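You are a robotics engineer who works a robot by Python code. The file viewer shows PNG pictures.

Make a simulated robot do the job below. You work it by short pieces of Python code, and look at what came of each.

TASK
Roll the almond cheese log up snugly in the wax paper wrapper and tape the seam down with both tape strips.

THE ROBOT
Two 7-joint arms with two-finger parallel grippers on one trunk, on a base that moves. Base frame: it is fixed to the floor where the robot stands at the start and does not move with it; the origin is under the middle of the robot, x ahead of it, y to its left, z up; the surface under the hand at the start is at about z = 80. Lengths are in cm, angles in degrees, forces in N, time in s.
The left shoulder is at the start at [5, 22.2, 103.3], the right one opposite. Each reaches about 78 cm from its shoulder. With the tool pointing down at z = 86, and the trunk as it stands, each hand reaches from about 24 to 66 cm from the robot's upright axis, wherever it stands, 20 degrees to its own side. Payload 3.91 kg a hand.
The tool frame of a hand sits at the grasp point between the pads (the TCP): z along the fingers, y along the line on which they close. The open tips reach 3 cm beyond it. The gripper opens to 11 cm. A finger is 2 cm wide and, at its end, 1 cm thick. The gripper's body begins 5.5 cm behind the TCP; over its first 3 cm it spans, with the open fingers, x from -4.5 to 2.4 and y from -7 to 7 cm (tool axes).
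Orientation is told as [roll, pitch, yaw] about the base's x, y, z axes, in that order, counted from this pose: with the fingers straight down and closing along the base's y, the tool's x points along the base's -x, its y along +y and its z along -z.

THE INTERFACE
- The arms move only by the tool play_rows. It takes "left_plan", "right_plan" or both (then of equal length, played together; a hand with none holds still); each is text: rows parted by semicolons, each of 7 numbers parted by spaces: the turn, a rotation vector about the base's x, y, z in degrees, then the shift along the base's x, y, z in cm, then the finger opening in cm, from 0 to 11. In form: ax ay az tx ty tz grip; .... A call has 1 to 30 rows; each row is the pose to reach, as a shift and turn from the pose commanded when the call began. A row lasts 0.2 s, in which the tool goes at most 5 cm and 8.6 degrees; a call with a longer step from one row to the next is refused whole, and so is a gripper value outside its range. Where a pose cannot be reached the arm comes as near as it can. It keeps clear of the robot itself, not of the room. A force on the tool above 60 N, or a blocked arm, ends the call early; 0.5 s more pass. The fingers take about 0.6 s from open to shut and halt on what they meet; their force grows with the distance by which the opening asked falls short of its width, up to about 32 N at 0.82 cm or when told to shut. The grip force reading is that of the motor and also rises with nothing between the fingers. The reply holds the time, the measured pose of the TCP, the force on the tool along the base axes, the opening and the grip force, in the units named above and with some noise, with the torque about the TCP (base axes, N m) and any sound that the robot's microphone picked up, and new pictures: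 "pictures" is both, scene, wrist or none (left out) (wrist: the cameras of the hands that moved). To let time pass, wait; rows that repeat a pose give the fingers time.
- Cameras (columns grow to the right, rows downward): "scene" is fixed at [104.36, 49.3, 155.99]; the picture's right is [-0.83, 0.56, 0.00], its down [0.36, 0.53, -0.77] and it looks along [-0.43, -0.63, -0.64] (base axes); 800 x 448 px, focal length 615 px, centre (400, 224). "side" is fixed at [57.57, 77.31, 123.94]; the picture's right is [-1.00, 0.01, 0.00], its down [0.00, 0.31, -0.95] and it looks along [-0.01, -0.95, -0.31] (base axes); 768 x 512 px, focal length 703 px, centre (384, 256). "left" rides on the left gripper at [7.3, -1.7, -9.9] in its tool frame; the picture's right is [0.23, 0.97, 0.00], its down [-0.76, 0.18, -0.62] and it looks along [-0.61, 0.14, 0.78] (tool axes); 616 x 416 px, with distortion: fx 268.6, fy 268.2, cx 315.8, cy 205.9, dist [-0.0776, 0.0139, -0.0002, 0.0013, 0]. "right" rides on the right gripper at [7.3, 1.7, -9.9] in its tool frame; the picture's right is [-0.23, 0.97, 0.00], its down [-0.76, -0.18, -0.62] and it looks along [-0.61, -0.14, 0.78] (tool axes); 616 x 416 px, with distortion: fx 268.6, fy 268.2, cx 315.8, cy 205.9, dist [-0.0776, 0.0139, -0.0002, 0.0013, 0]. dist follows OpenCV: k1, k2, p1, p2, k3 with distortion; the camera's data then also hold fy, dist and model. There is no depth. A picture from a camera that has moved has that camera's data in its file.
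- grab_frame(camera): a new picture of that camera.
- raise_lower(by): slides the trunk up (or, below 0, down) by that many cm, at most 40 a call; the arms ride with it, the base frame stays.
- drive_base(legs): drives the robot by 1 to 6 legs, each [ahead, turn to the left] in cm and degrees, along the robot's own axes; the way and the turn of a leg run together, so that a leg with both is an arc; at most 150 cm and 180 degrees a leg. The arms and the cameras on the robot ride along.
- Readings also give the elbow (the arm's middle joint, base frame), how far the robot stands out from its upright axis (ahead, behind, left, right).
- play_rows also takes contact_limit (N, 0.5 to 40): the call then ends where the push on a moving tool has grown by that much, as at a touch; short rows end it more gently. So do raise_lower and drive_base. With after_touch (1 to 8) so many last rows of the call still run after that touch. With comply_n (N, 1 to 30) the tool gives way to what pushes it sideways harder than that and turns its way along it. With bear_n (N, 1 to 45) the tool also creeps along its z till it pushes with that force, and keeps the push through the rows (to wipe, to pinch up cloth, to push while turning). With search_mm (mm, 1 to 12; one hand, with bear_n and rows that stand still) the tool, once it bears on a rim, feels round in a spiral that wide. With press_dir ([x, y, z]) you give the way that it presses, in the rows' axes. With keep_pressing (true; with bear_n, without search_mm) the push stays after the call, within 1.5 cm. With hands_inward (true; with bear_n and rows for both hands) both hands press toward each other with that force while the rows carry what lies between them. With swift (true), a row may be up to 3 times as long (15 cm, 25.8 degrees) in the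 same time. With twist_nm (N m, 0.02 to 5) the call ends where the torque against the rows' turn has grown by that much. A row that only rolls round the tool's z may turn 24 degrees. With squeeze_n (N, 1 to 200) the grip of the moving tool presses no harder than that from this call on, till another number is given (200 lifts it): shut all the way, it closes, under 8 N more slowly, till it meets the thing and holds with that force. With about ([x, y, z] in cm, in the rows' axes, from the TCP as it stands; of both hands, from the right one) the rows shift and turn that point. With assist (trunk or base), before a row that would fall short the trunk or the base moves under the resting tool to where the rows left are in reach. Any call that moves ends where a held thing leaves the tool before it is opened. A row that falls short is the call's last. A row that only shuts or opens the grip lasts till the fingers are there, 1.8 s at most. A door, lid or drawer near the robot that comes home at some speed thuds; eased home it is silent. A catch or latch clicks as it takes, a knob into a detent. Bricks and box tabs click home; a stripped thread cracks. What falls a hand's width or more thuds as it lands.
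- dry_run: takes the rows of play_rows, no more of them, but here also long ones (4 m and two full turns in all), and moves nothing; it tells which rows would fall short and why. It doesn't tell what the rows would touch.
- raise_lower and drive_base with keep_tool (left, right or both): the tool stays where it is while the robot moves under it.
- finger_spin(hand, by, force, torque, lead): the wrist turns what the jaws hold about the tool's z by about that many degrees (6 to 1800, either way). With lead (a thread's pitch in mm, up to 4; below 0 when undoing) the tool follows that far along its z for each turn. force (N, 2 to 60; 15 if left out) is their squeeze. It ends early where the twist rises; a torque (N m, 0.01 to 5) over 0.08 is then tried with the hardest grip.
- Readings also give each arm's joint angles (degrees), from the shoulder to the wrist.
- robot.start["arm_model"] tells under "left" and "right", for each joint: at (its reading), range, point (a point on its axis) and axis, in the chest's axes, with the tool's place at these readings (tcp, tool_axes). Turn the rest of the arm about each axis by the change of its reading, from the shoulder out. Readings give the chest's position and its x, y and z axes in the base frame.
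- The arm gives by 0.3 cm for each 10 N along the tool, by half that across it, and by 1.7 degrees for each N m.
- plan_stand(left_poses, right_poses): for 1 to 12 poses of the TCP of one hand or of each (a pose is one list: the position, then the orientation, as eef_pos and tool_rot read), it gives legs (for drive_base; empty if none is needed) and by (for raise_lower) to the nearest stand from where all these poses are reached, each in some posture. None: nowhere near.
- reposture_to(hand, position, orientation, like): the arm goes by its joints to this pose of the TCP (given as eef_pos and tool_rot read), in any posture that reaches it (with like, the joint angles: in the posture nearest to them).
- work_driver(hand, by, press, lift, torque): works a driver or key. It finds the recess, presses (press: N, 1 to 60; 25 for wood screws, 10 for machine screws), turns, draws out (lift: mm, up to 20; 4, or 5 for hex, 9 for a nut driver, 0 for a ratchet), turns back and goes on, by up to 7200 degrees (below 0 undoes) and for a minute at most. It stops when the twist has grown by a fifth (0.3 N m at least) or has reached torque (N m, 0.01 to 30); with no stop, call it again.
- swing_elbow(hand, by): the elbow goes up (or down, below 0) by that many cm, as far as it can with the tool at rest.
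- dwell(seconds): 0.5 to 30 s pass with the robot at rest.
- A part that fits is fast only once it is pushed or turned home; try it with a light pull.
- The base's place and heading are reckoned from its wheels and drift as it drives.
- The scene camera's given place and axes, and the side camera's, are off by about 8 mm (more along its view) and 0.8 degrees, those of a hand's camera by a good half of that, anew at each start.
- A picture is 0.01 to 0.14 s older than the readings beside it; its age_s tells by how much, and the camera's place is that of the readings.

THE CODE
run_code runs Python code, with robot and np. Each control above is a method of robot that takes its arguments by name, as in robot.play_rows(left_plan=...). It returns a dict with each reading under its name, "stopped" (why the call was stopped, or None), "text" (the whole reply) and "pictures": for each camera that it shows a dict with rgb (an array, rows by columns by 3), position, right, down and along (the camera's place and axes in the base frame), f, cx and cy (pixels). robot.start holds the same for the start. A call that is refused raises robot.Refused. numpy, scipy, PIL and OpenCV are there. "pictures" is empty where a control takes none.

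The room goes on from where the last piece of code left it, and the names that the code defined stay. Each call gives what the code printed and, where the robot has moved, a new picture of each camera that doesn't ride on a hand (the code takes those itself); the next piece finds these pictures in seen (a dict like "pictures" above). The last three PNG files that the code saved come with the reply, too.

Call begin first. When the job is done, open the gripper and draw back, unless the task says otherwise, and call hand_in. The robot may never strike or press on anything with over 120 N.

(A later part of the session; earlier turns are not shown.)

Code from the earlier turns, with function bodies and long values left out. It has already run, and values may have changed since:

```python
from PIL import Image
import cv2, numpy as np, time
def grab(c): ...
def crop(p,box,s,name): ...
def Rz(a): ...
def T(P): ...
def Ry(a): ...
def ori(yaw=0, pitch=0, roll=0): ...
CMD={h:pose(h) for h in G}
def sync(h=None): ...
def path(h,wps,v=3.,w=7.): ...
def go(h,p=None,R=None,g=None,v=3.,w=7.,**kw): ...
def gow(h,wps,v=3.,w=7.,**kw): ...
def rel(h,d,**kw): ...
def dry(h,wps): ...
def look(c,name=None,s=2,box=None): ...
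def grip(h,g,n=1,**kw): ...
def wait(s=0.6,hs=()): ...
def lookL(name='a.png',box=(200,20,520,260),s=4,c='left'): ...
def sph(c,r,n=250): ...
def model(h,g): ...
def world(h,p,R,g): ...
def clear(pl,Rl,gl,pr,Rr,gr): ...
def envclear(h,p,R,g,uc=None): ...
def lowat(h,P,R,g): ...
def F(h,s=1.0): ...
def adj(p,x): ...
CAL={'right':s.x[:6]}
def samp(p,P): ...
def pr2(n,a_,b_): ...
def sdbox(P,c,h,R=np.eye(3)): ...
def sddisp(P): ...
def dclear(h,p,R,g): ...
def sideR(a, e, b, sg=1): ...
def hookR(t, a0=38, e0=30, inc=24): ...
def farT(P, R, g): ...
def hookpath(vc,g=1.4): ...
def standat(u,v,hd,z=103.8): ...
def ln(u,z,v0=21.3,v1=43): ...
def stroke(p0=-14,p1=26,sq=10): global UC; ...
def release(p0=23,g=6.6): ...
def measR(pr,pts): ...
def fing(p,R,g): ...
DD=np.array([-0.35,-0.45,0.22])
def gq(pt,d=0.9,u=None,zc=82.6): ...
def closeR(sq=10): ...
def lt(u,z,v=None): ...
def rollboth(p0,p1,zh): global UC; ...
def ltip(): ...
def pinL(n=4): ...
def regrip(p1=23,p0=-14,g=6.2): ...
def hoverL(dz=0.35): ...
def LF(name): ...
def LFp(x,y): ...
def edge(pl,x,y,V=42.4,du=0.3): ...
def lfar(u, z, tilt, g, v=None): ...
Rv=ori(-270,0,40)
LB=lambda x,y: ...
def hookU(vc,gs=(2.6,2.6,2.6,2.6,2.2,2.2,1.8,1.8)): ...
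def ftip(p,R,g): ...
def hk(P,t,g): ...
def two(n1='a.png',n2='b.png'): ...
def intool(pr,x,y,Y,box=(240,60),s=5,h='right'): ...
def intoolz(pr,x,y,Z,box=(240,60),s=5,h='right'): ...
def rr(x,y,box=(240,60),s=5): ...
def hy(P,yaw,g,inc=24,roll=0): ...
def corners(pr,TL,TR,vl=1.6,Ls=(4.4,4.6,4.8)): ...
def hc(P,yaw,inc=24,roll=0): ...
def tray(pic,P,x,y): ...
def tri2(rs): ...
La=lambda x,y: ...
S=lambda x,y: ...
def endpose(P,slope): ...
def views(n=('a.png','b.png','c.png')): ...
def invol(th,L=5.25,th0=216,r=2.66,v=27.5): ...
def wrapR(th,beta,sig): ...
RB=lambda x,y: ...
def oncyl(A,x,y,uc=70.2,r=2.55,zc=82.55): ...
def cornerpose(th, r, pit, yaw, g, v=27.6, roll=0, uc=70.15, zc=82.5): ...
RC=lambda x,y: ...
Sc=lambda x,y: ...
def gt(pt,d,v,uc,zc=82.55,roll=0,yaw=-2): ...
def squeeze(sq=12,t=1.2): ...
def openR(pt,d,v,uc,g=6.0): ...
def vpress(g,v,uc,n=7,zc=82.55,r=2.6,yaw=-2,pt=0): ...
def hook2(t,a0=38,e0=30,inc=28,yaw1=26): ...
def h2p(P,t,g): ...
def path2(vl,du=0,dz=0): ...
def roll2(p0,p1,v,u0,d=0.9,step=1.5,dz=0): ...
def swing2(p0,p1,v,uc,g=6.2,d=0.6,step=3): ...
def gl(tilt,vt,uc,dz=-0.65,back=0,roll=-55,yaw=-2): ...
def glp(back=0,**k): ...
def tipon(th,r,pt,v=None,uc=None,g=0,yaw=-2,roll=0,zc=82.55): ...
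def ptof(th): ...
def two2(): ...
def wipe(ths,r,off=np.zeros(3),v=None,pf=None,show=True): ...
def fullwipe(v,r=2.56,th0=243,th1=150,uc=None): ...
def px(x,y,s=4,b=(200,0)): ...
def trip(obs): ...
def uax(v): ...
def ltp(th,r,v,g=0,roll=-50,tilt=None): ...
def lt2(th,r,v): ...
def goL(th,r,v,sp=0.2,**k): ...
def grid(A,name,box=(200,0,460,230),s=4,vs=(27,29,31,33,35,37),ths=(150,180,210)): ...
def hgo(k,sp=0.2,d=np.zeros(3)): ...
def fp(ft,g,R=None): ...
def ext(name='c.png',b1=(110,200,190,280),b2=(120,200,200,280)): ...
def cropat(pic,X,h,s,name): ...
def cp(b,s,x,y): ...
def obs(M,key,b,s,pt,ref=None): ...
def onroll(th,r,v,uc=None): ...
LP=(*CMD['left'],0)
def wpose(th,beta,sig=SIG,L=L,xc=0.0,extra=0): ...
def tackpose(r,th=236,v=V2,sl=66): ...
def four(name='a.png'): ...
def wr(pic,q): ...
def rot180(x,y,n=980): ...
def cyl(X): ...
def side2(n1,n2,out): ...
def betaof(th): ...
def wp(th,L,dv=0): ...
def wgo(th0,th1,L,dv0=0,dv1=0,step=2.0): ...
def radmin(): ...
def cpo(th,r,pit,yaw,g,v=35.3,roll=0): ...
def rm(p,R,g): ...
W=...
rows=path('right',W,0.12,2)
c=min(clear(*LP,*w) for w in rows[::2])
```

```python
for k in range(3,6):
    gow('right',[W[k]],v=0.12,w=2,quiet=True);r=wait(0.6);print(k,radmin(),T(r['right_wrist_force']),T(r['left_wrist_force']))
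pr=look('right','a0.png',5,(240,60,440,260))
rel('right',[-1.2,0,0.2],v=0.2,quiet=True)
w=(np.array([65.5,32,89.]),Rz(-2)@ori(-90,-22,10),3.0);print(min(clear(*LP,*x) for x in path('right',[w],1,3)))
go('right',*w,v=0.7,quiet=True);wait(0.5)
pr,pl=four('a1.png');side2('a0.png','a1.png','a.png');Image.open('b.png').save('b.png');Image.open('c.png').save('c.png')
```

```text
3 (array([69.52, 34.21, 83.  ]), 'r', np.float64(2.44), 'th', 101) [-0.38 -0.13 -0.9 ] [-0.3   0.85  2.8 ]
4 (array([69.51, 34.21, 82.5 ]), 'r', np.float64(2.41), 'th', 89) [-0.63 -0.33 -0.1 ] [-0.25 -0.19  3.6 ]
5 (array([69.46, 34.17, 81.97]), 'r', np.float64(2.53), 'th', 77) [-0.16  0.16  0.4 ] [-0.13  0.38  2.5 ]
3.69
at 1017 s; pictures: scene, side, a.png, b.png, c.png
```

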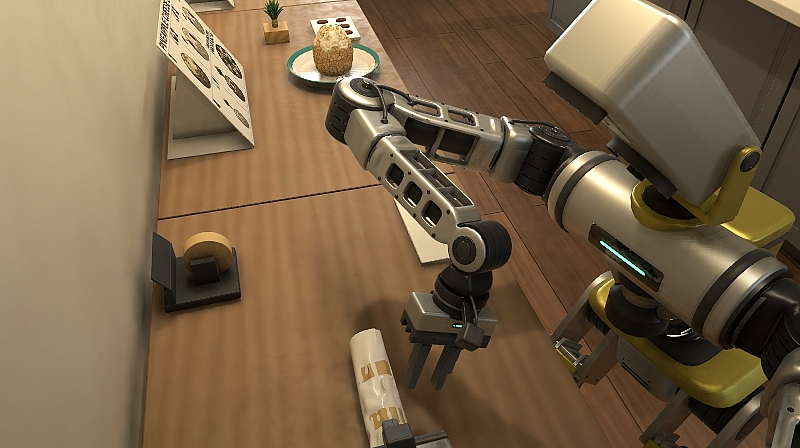

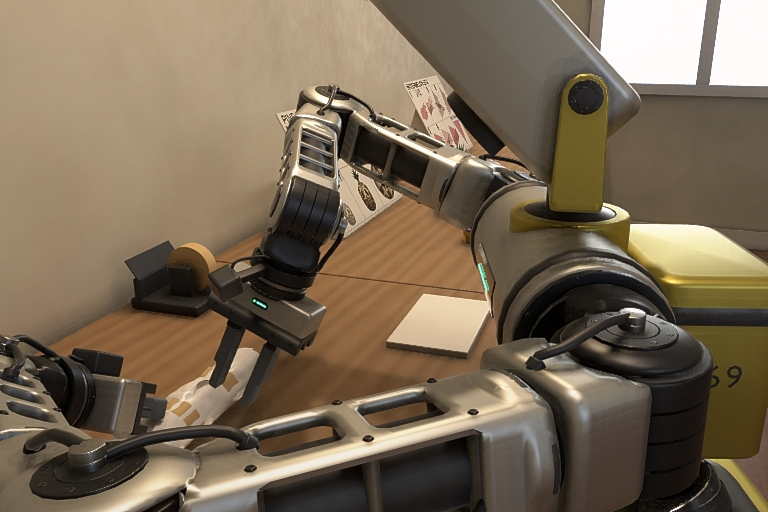

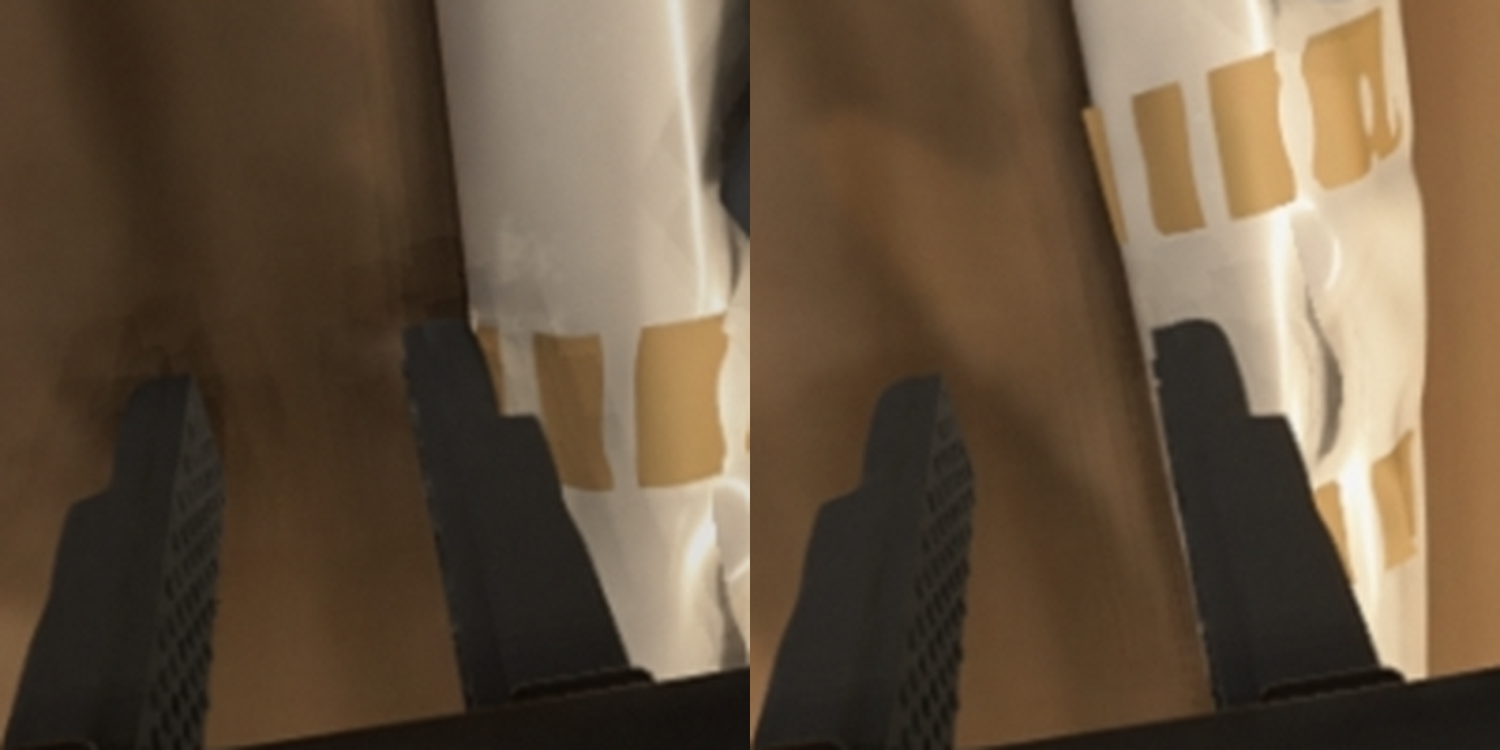

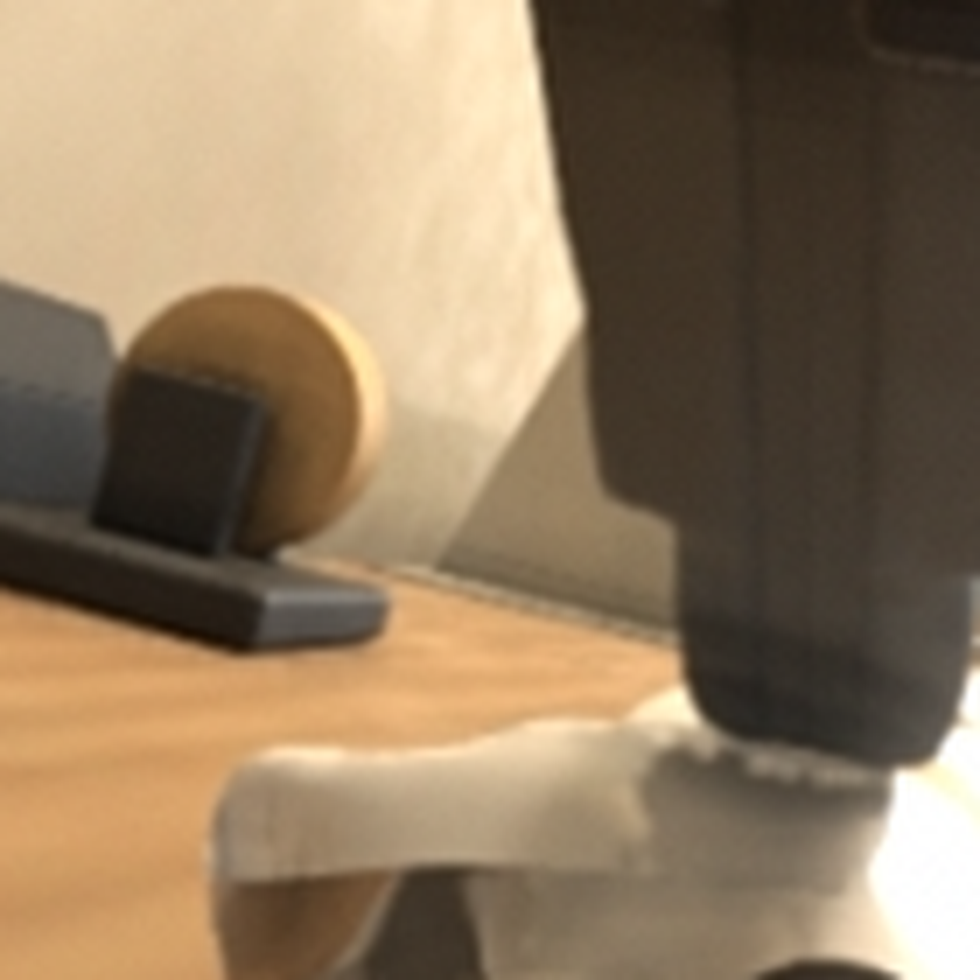

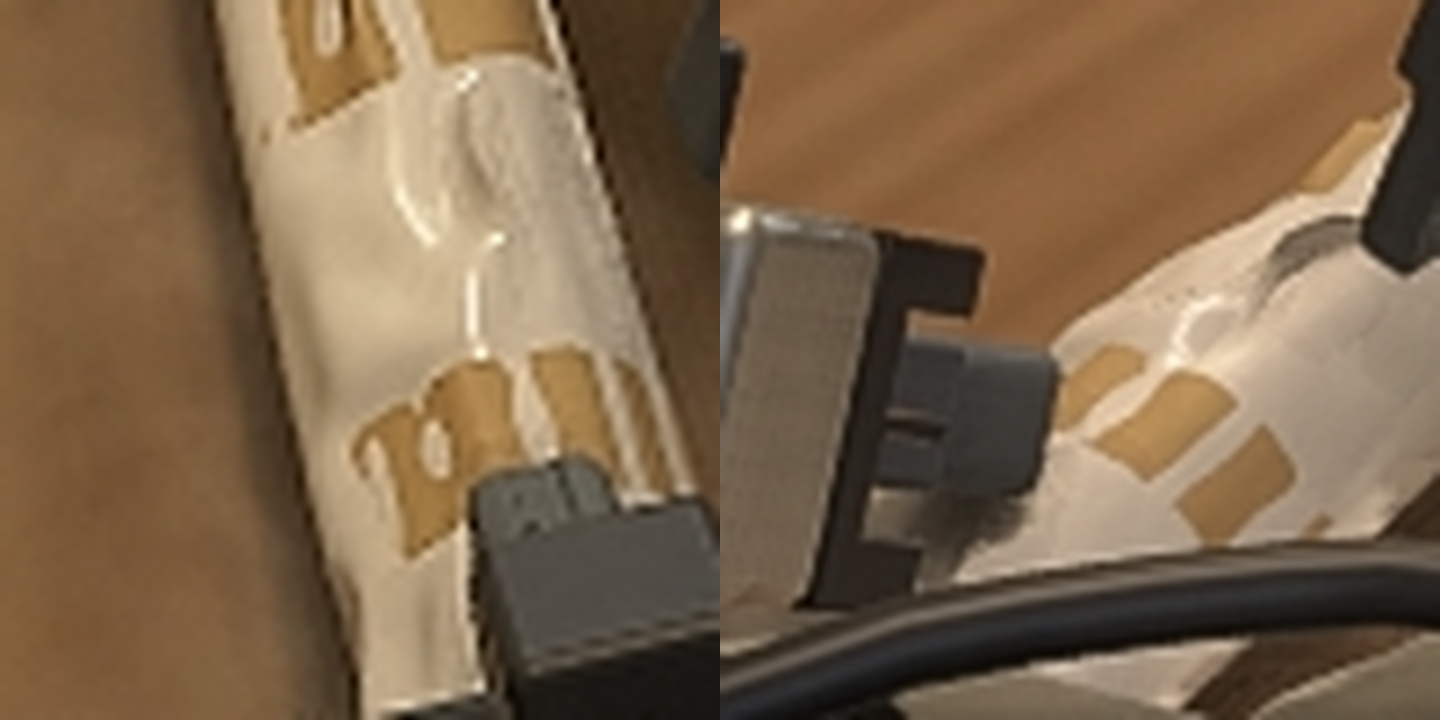

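```python
sync('left')
rel('left',[0,0.2,1.2],v=0.15,quiet=True);wait(0.5)
go('left',[72.2,48,91],ori(-90,0,-48),7,v=1.0,quiet=True)
go('right',[71.5,31,93],ori(-90,-3,8),6.4,v=1.5,quiet=True);wait(1.0)
pr=look('right','b.png',4,(200,0,460,260));A=adj(pr,CAL['right'])
grid(A,'a.png',(200,0,460,260),4,vs=(24,27,31,35,37));Image.open('b.png').save('b.png')
pl=lookL('c.png',(240,40,440,240),5)
```

```text
at 1024 s; pictures: scene, side, a.png, b.png, c.png
```

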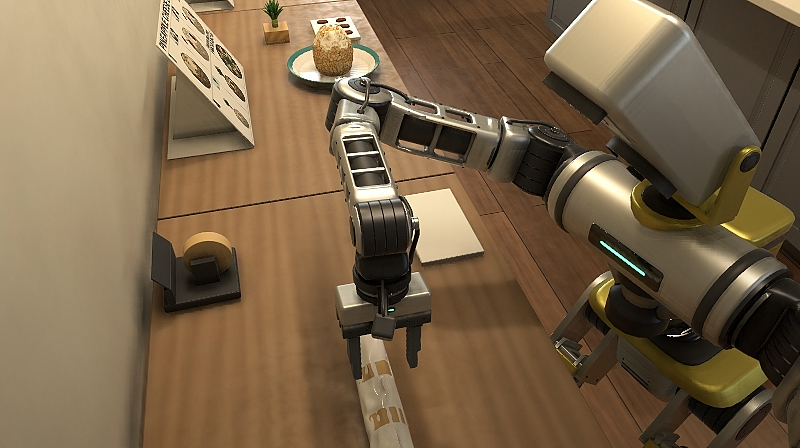

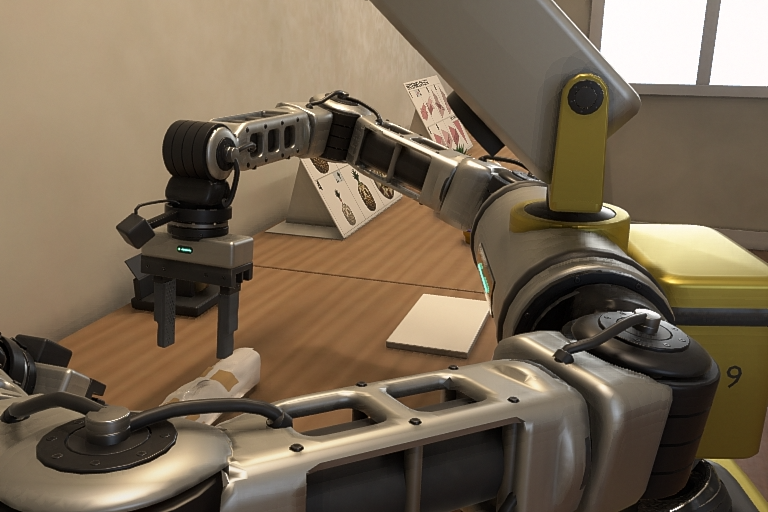

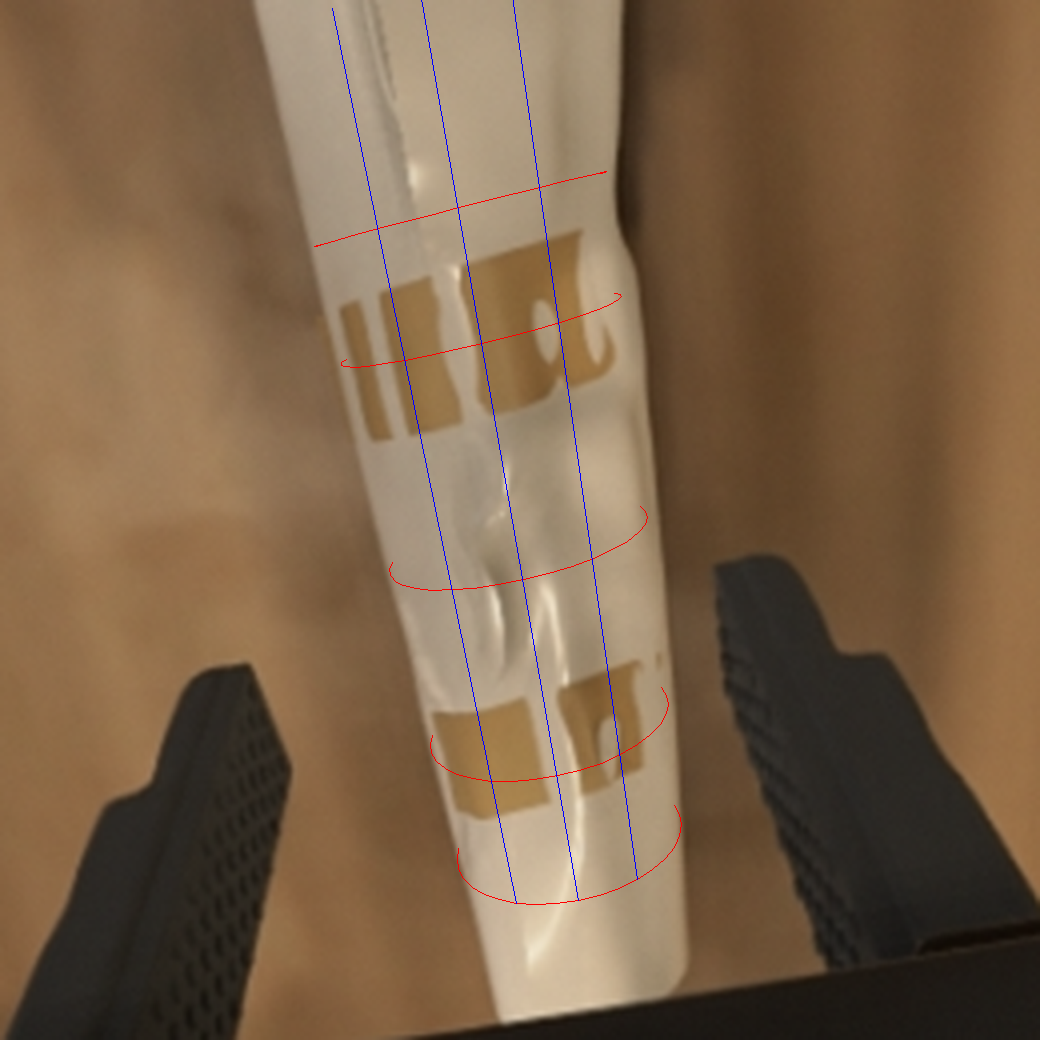

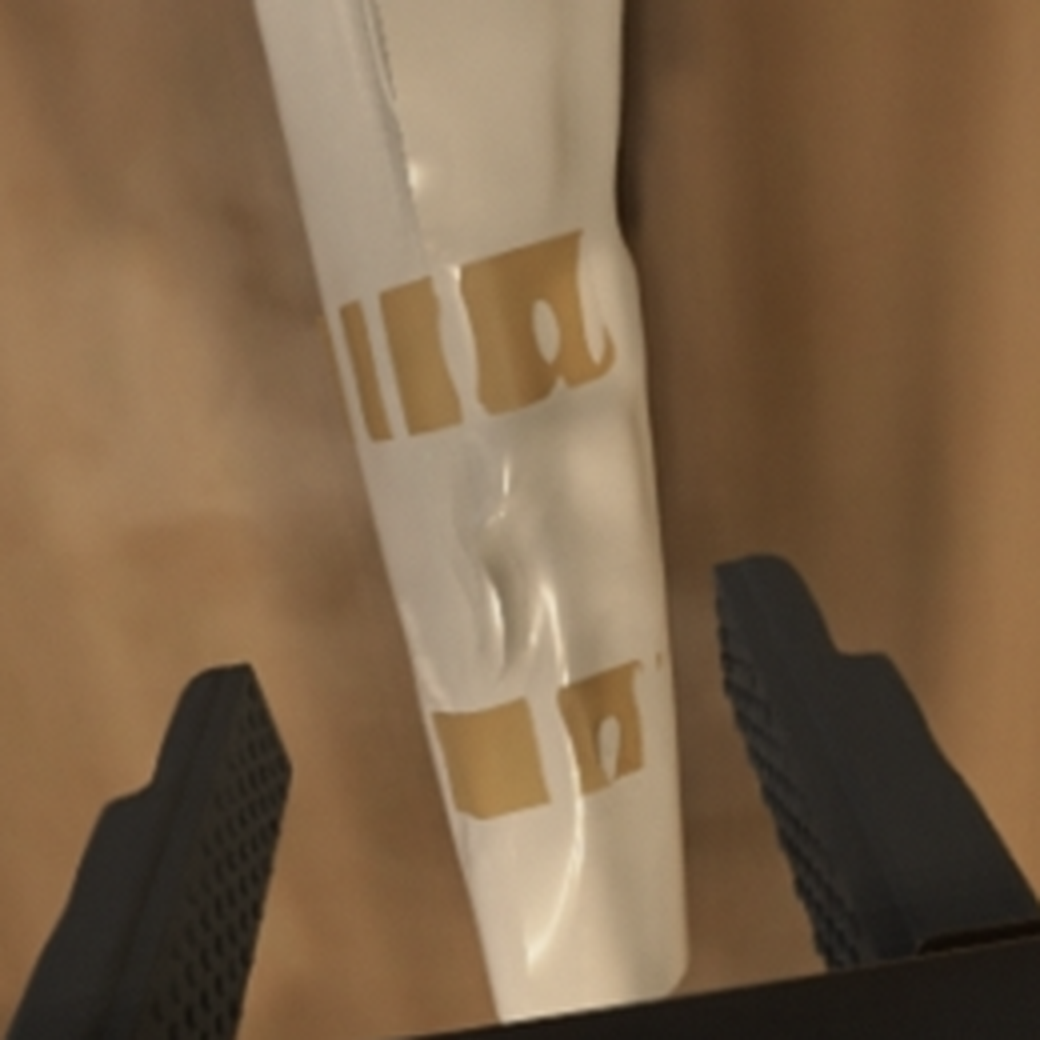

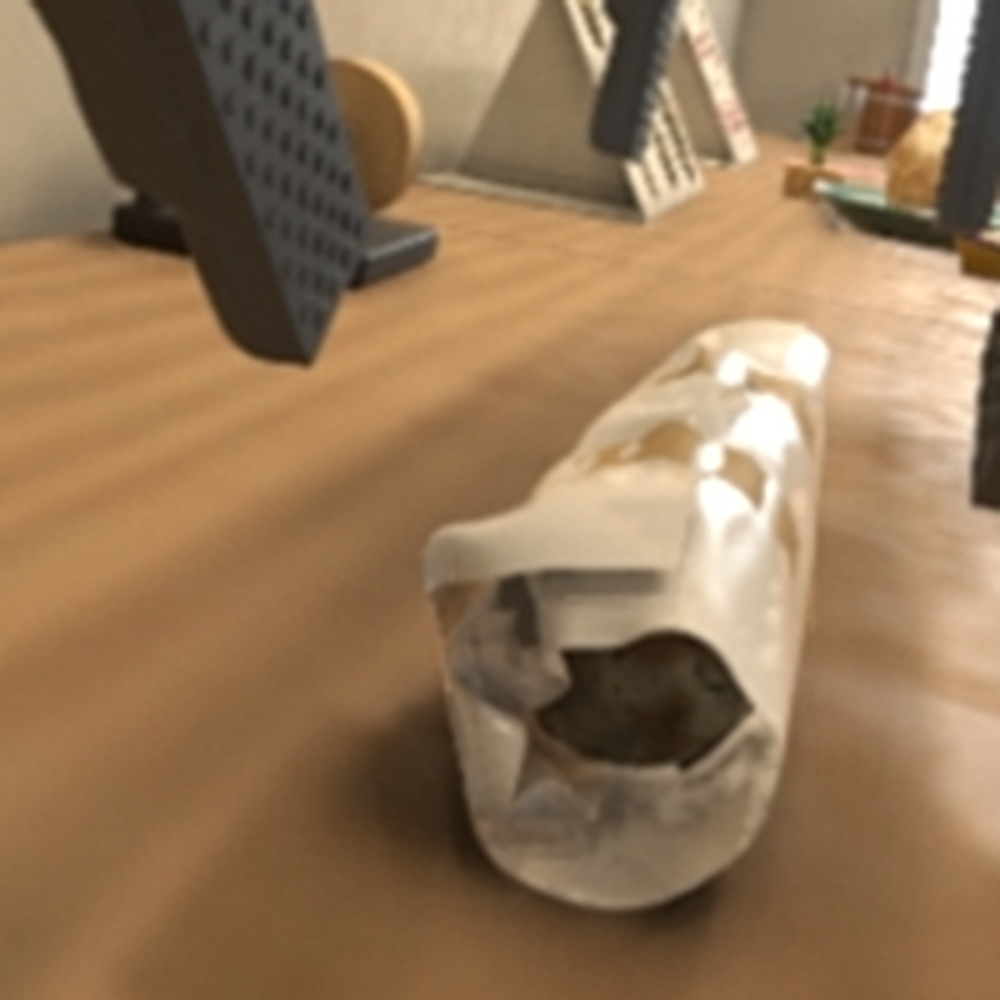

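```python
UA=72.05;V2=35.05
go('left',[72.2,53,92],ori(-90,0,-50),7,v=1.5,quiet=True);LP=(*CMD['left'],7)
print([clear(*LP,*gt(pt,0.9,V2,UA),6.4) for pt in (-24,0,24)],clear(*LP,*gt(0,-4,V2,UA),0))
go('right',*gt(0,-4,V2,UA),6.6,v=1.0,quiet=True)
go('right',*gt(0,0.9,V2,UA),6.6,v=0.6,quiet=True)
squeeze(10);openR(0,0.9,V2,UA,6.3)
prev=0
for pt in (-12,-23,12,23):
    swing2(prev,pt,V2,UA,g=6.3);go('right',*gt(pt,0.9,V2,UA),6.3,v=0.3,quiet=True)
    squeeze(10)
    if pt in(-23,23): look('right','a.png' if pt<0 else 'b.png',4,(220,20,460,260))
    openR(pt,0.9,V2,UA,6.3);prev=pt
swing2(23,0,V2,UA,g=6.3,d=0.3)
go('right',*gt(0,-4,V2,UA),6.3,v=0.7,quiet=True);wait(0.5)
pr=look('right','c.png',4,(220,20,460,260))
```

```text
[np.float64(5.7), np.float64(6.15), np.float64(5.75)] 9.52
gap 5.18 gf 8.7 [ 0.07 -0.19  0.1 ] [0.22 0.29 0.2 ]
gap 5.14 gf 7.9 [ 0.34  0.54 -0.1 ] [ 0.16 -0.16  0.2 ]
gap 5.13 gf 9.0 [-0.29  0.22 -0.3 ] [-0.09 -0.35 -0.5 ]
gap 5.12 gf 9.4 [-1.17 -0.3   0.4 ] [0.  0.  0.2]
gap 5.18 gf 8.9 [-0.22 -0.29  0.3 ] [-1.14  0.24  0.3 ]
at 1061 s; pictures: scene, side, a.png, b.png, c.png
```

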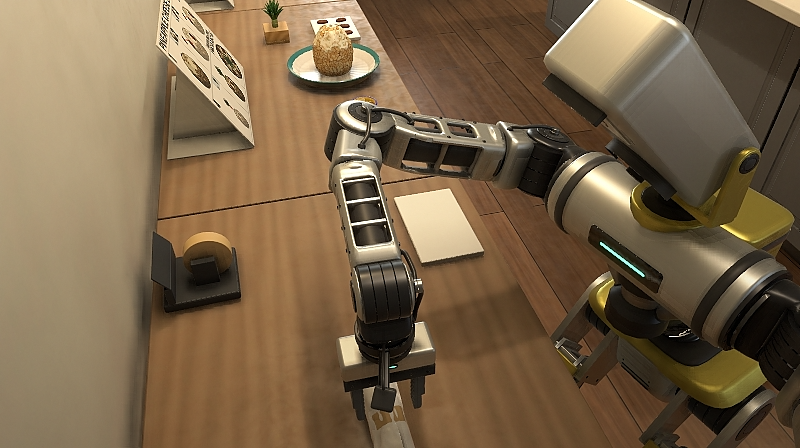

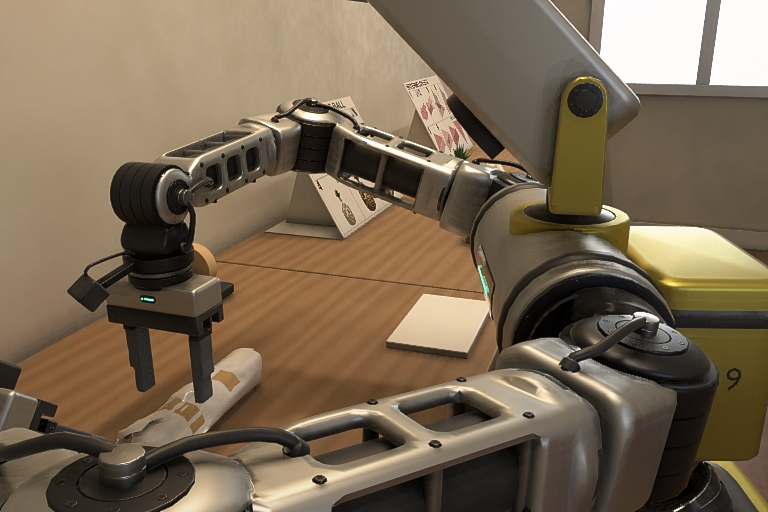

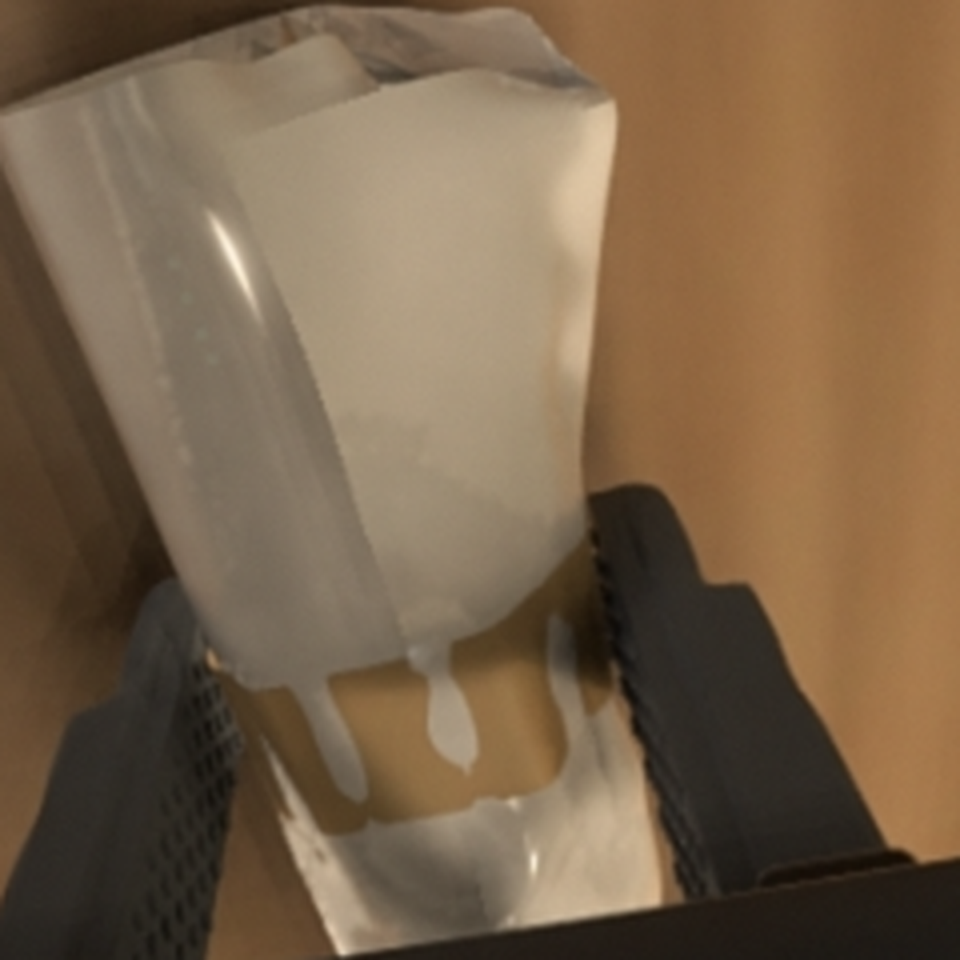

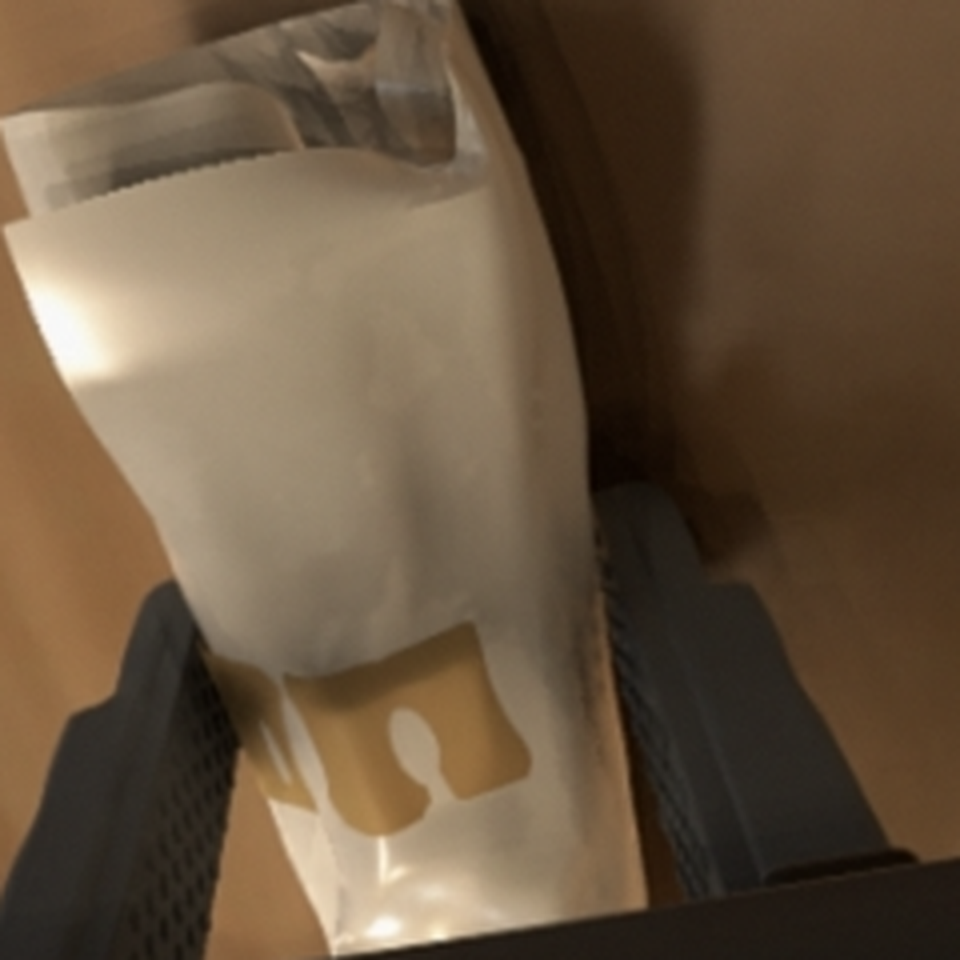

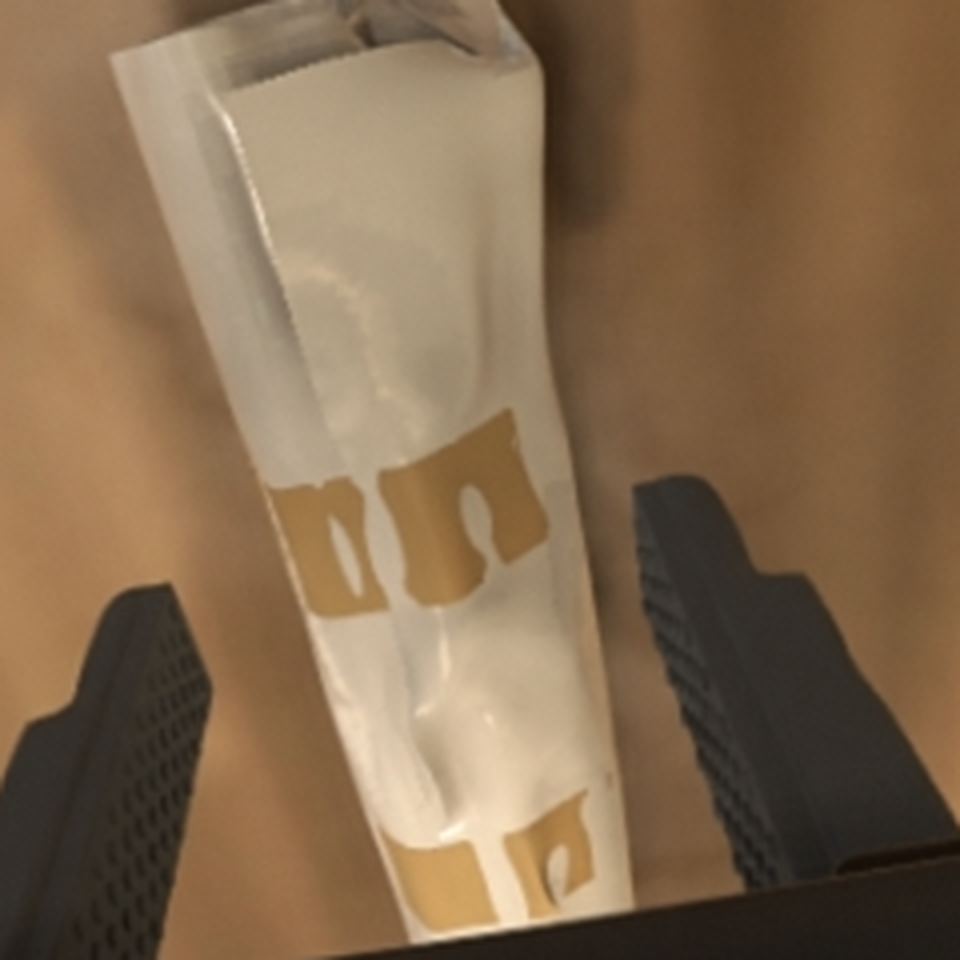

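```python
for g in (4.3,3.5,2.5,1.4,0):
    gow('right',[(*gt(0,-4.0,V2,UA),g)],v=0.5,quiet=True);grip('right',g,2,quiet=True)
    vpress(g,V2,UA,n=7)
go('right',[71.5,33,92],ori(-90,-3,8),6.4,v=1.0,quiet=True);wait(1.0)
pr=look('right','b.png',4,(200,0,460,260));A=adj(pr,CAL['right'])
grid(A,'a.png',(200,0,460,260),4,vs=(24,27,31,35,37));Image.open('b.png').save('b.png')
ps=grab('side');crop(ps,(110,335,280,455),7,'c.png')
```

```text
4.3 tip [71.87 34.93 83.66] h 84.01 [-0.59 -1.05  7.2 ] None
NOTE ['stopped in row 4 (right hand): the held thing left the tool; the commanded pose is now the measured one']
3.5 tip [71.94 35.08 84.34] h 84.47 [-0.46 -0.8   6.4 ] None
2.5 tip [72.2  35.05 84.82] h 84.83 [ 0.18 -1.74  8.8 ] None
1.4 tip [71.97 35.04 85.05] h 85.05 [-0.5 -0.7  6.2] None
0 tip [72.01 35.14 85.  ] h 85.15 [ 0.45 -0.69  6.  ] None
at 1103 s; pictures: scene, side, a.png, b.png, c.png
```

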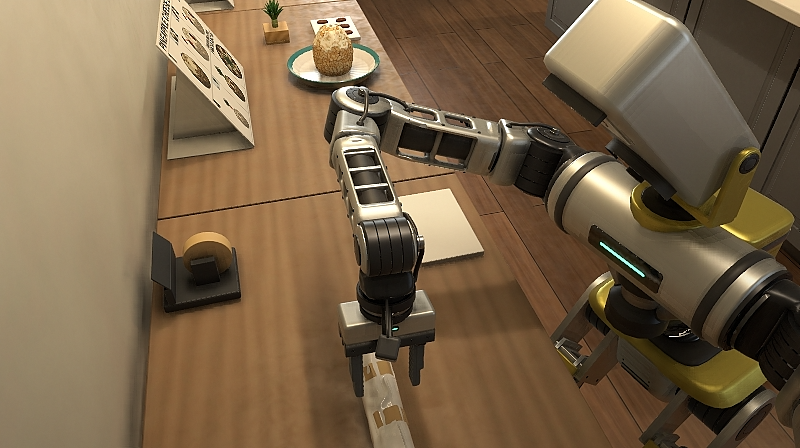

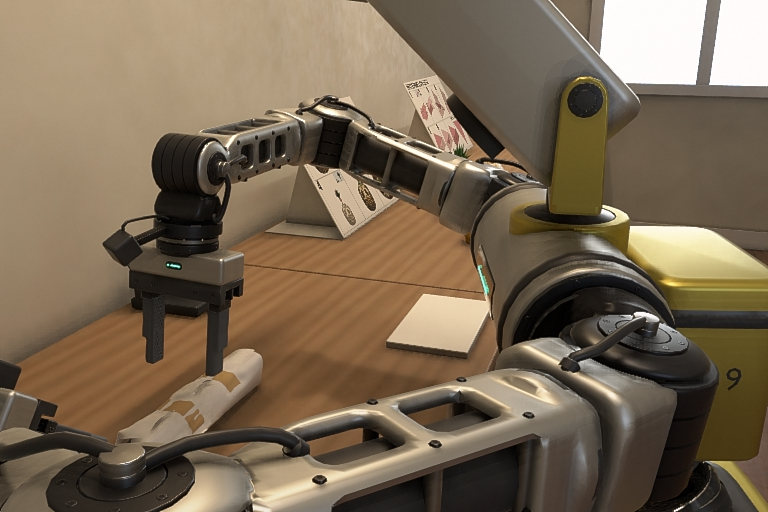

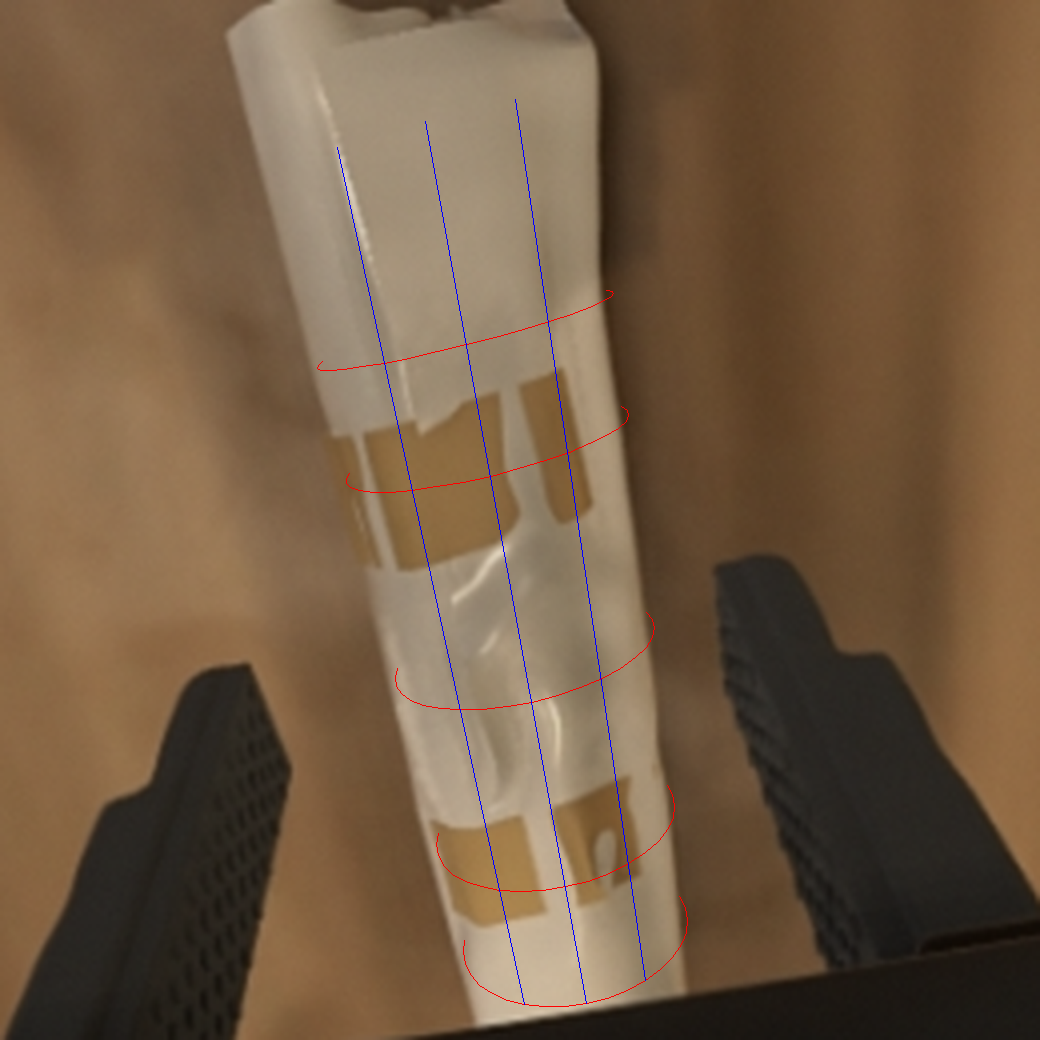

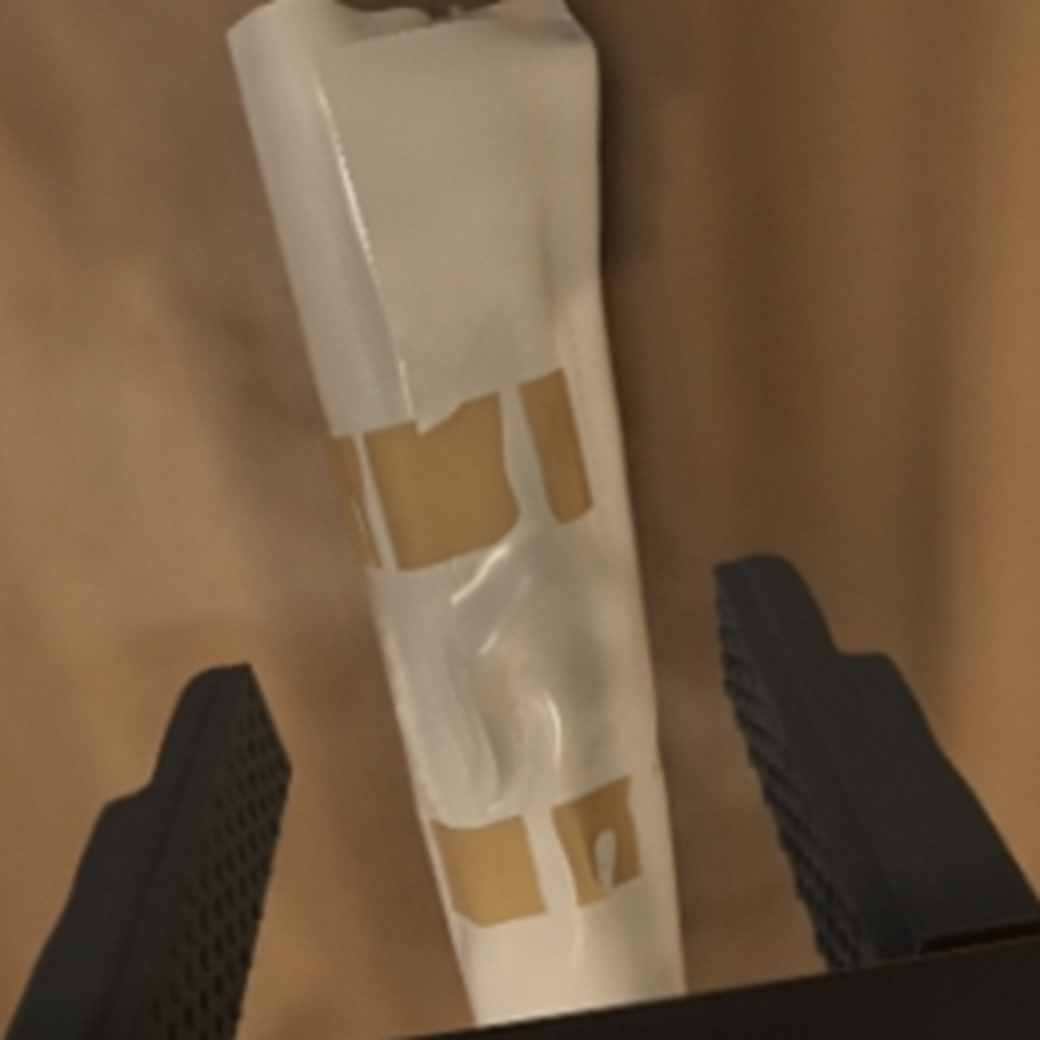

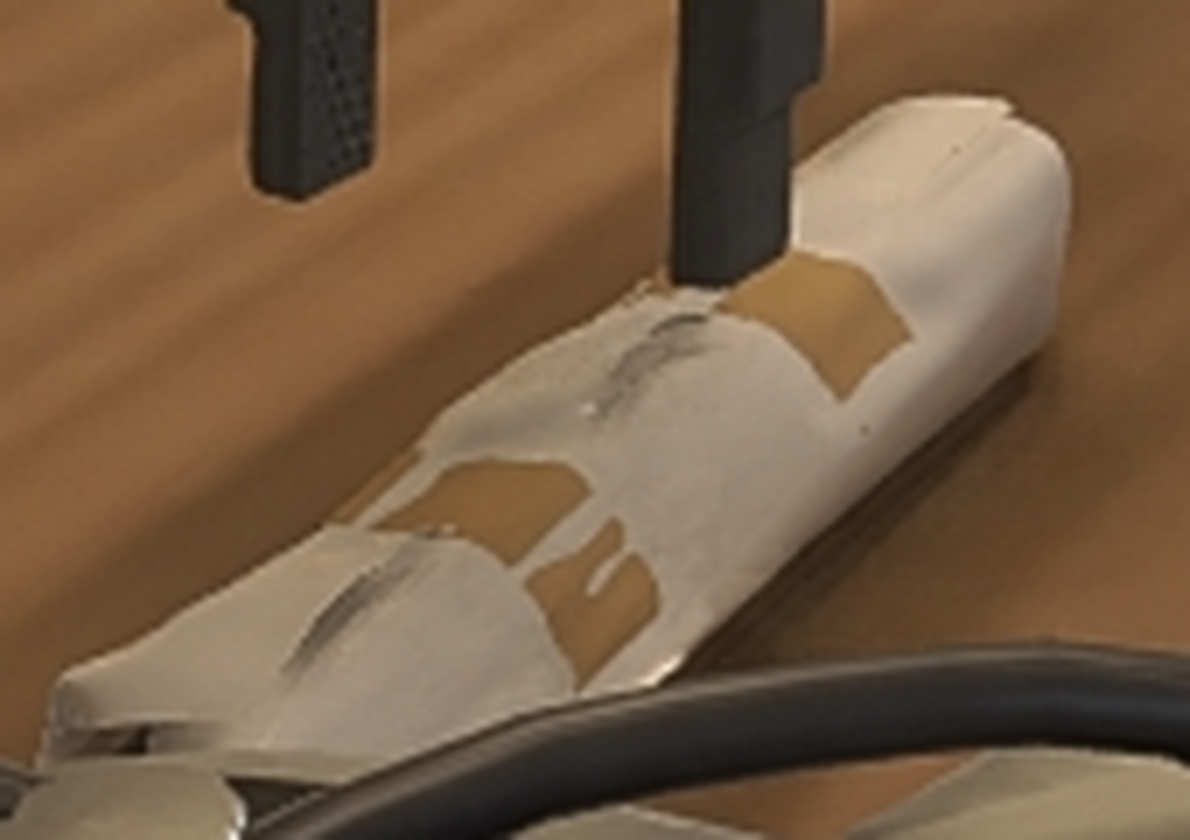

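```python
go('right',[65.0,28,89],ori(-90,-26,8),9,v=1.2,quiet=True);wait(0.6)
pb=adj(look('right','a.png',4,(220,0,480,260)),CAL['right'])
go('right',[72,28,95],ori(-90,0,8),9,v=1.5,quiet=True)
go('right',[80.0,28,88.5],ori(-90,42,8),9,v=1.5,quiet=True);wait(0.6)
pf_=adj(look('right','b.png',4,(200,0,460,260)),CAL['right'])
WP=[(np.array([76,20,97.]),ori(-120,10,0),9),(np.array([72,12,98.]),ori(-200,0,10),9),(np.array([71.3,12,92.5]),Rv,9)]
rows=path('right',WP,1.5,6);print(np.array([dclear('right',p-DD,R,g) for p,R,g in rows]).min(0));dry('right',[w[:2] for w in WP])
gow('right',WP,v=1.5,w=6,quiet=True);wait(0.6,['right'])
pe=look('right','c.png',5,(240,20,440,220))
```

```text
[18.67 10.42 17.89 17.53  9.82]
every row is in reach
right p [71.28 11.85 92.28] z [ 0.    0.65 -0.76] y [-1.  0.  0.] F [ 0.26 -0.44  0.1 ] gap 9.01 gf 0.0 err [-0.02 -0.15 -0.22] q [ 118   90 -109  119  -57   70  133]
at 1118 s; pictures: scene, side, a.png, b.png, c.png
```

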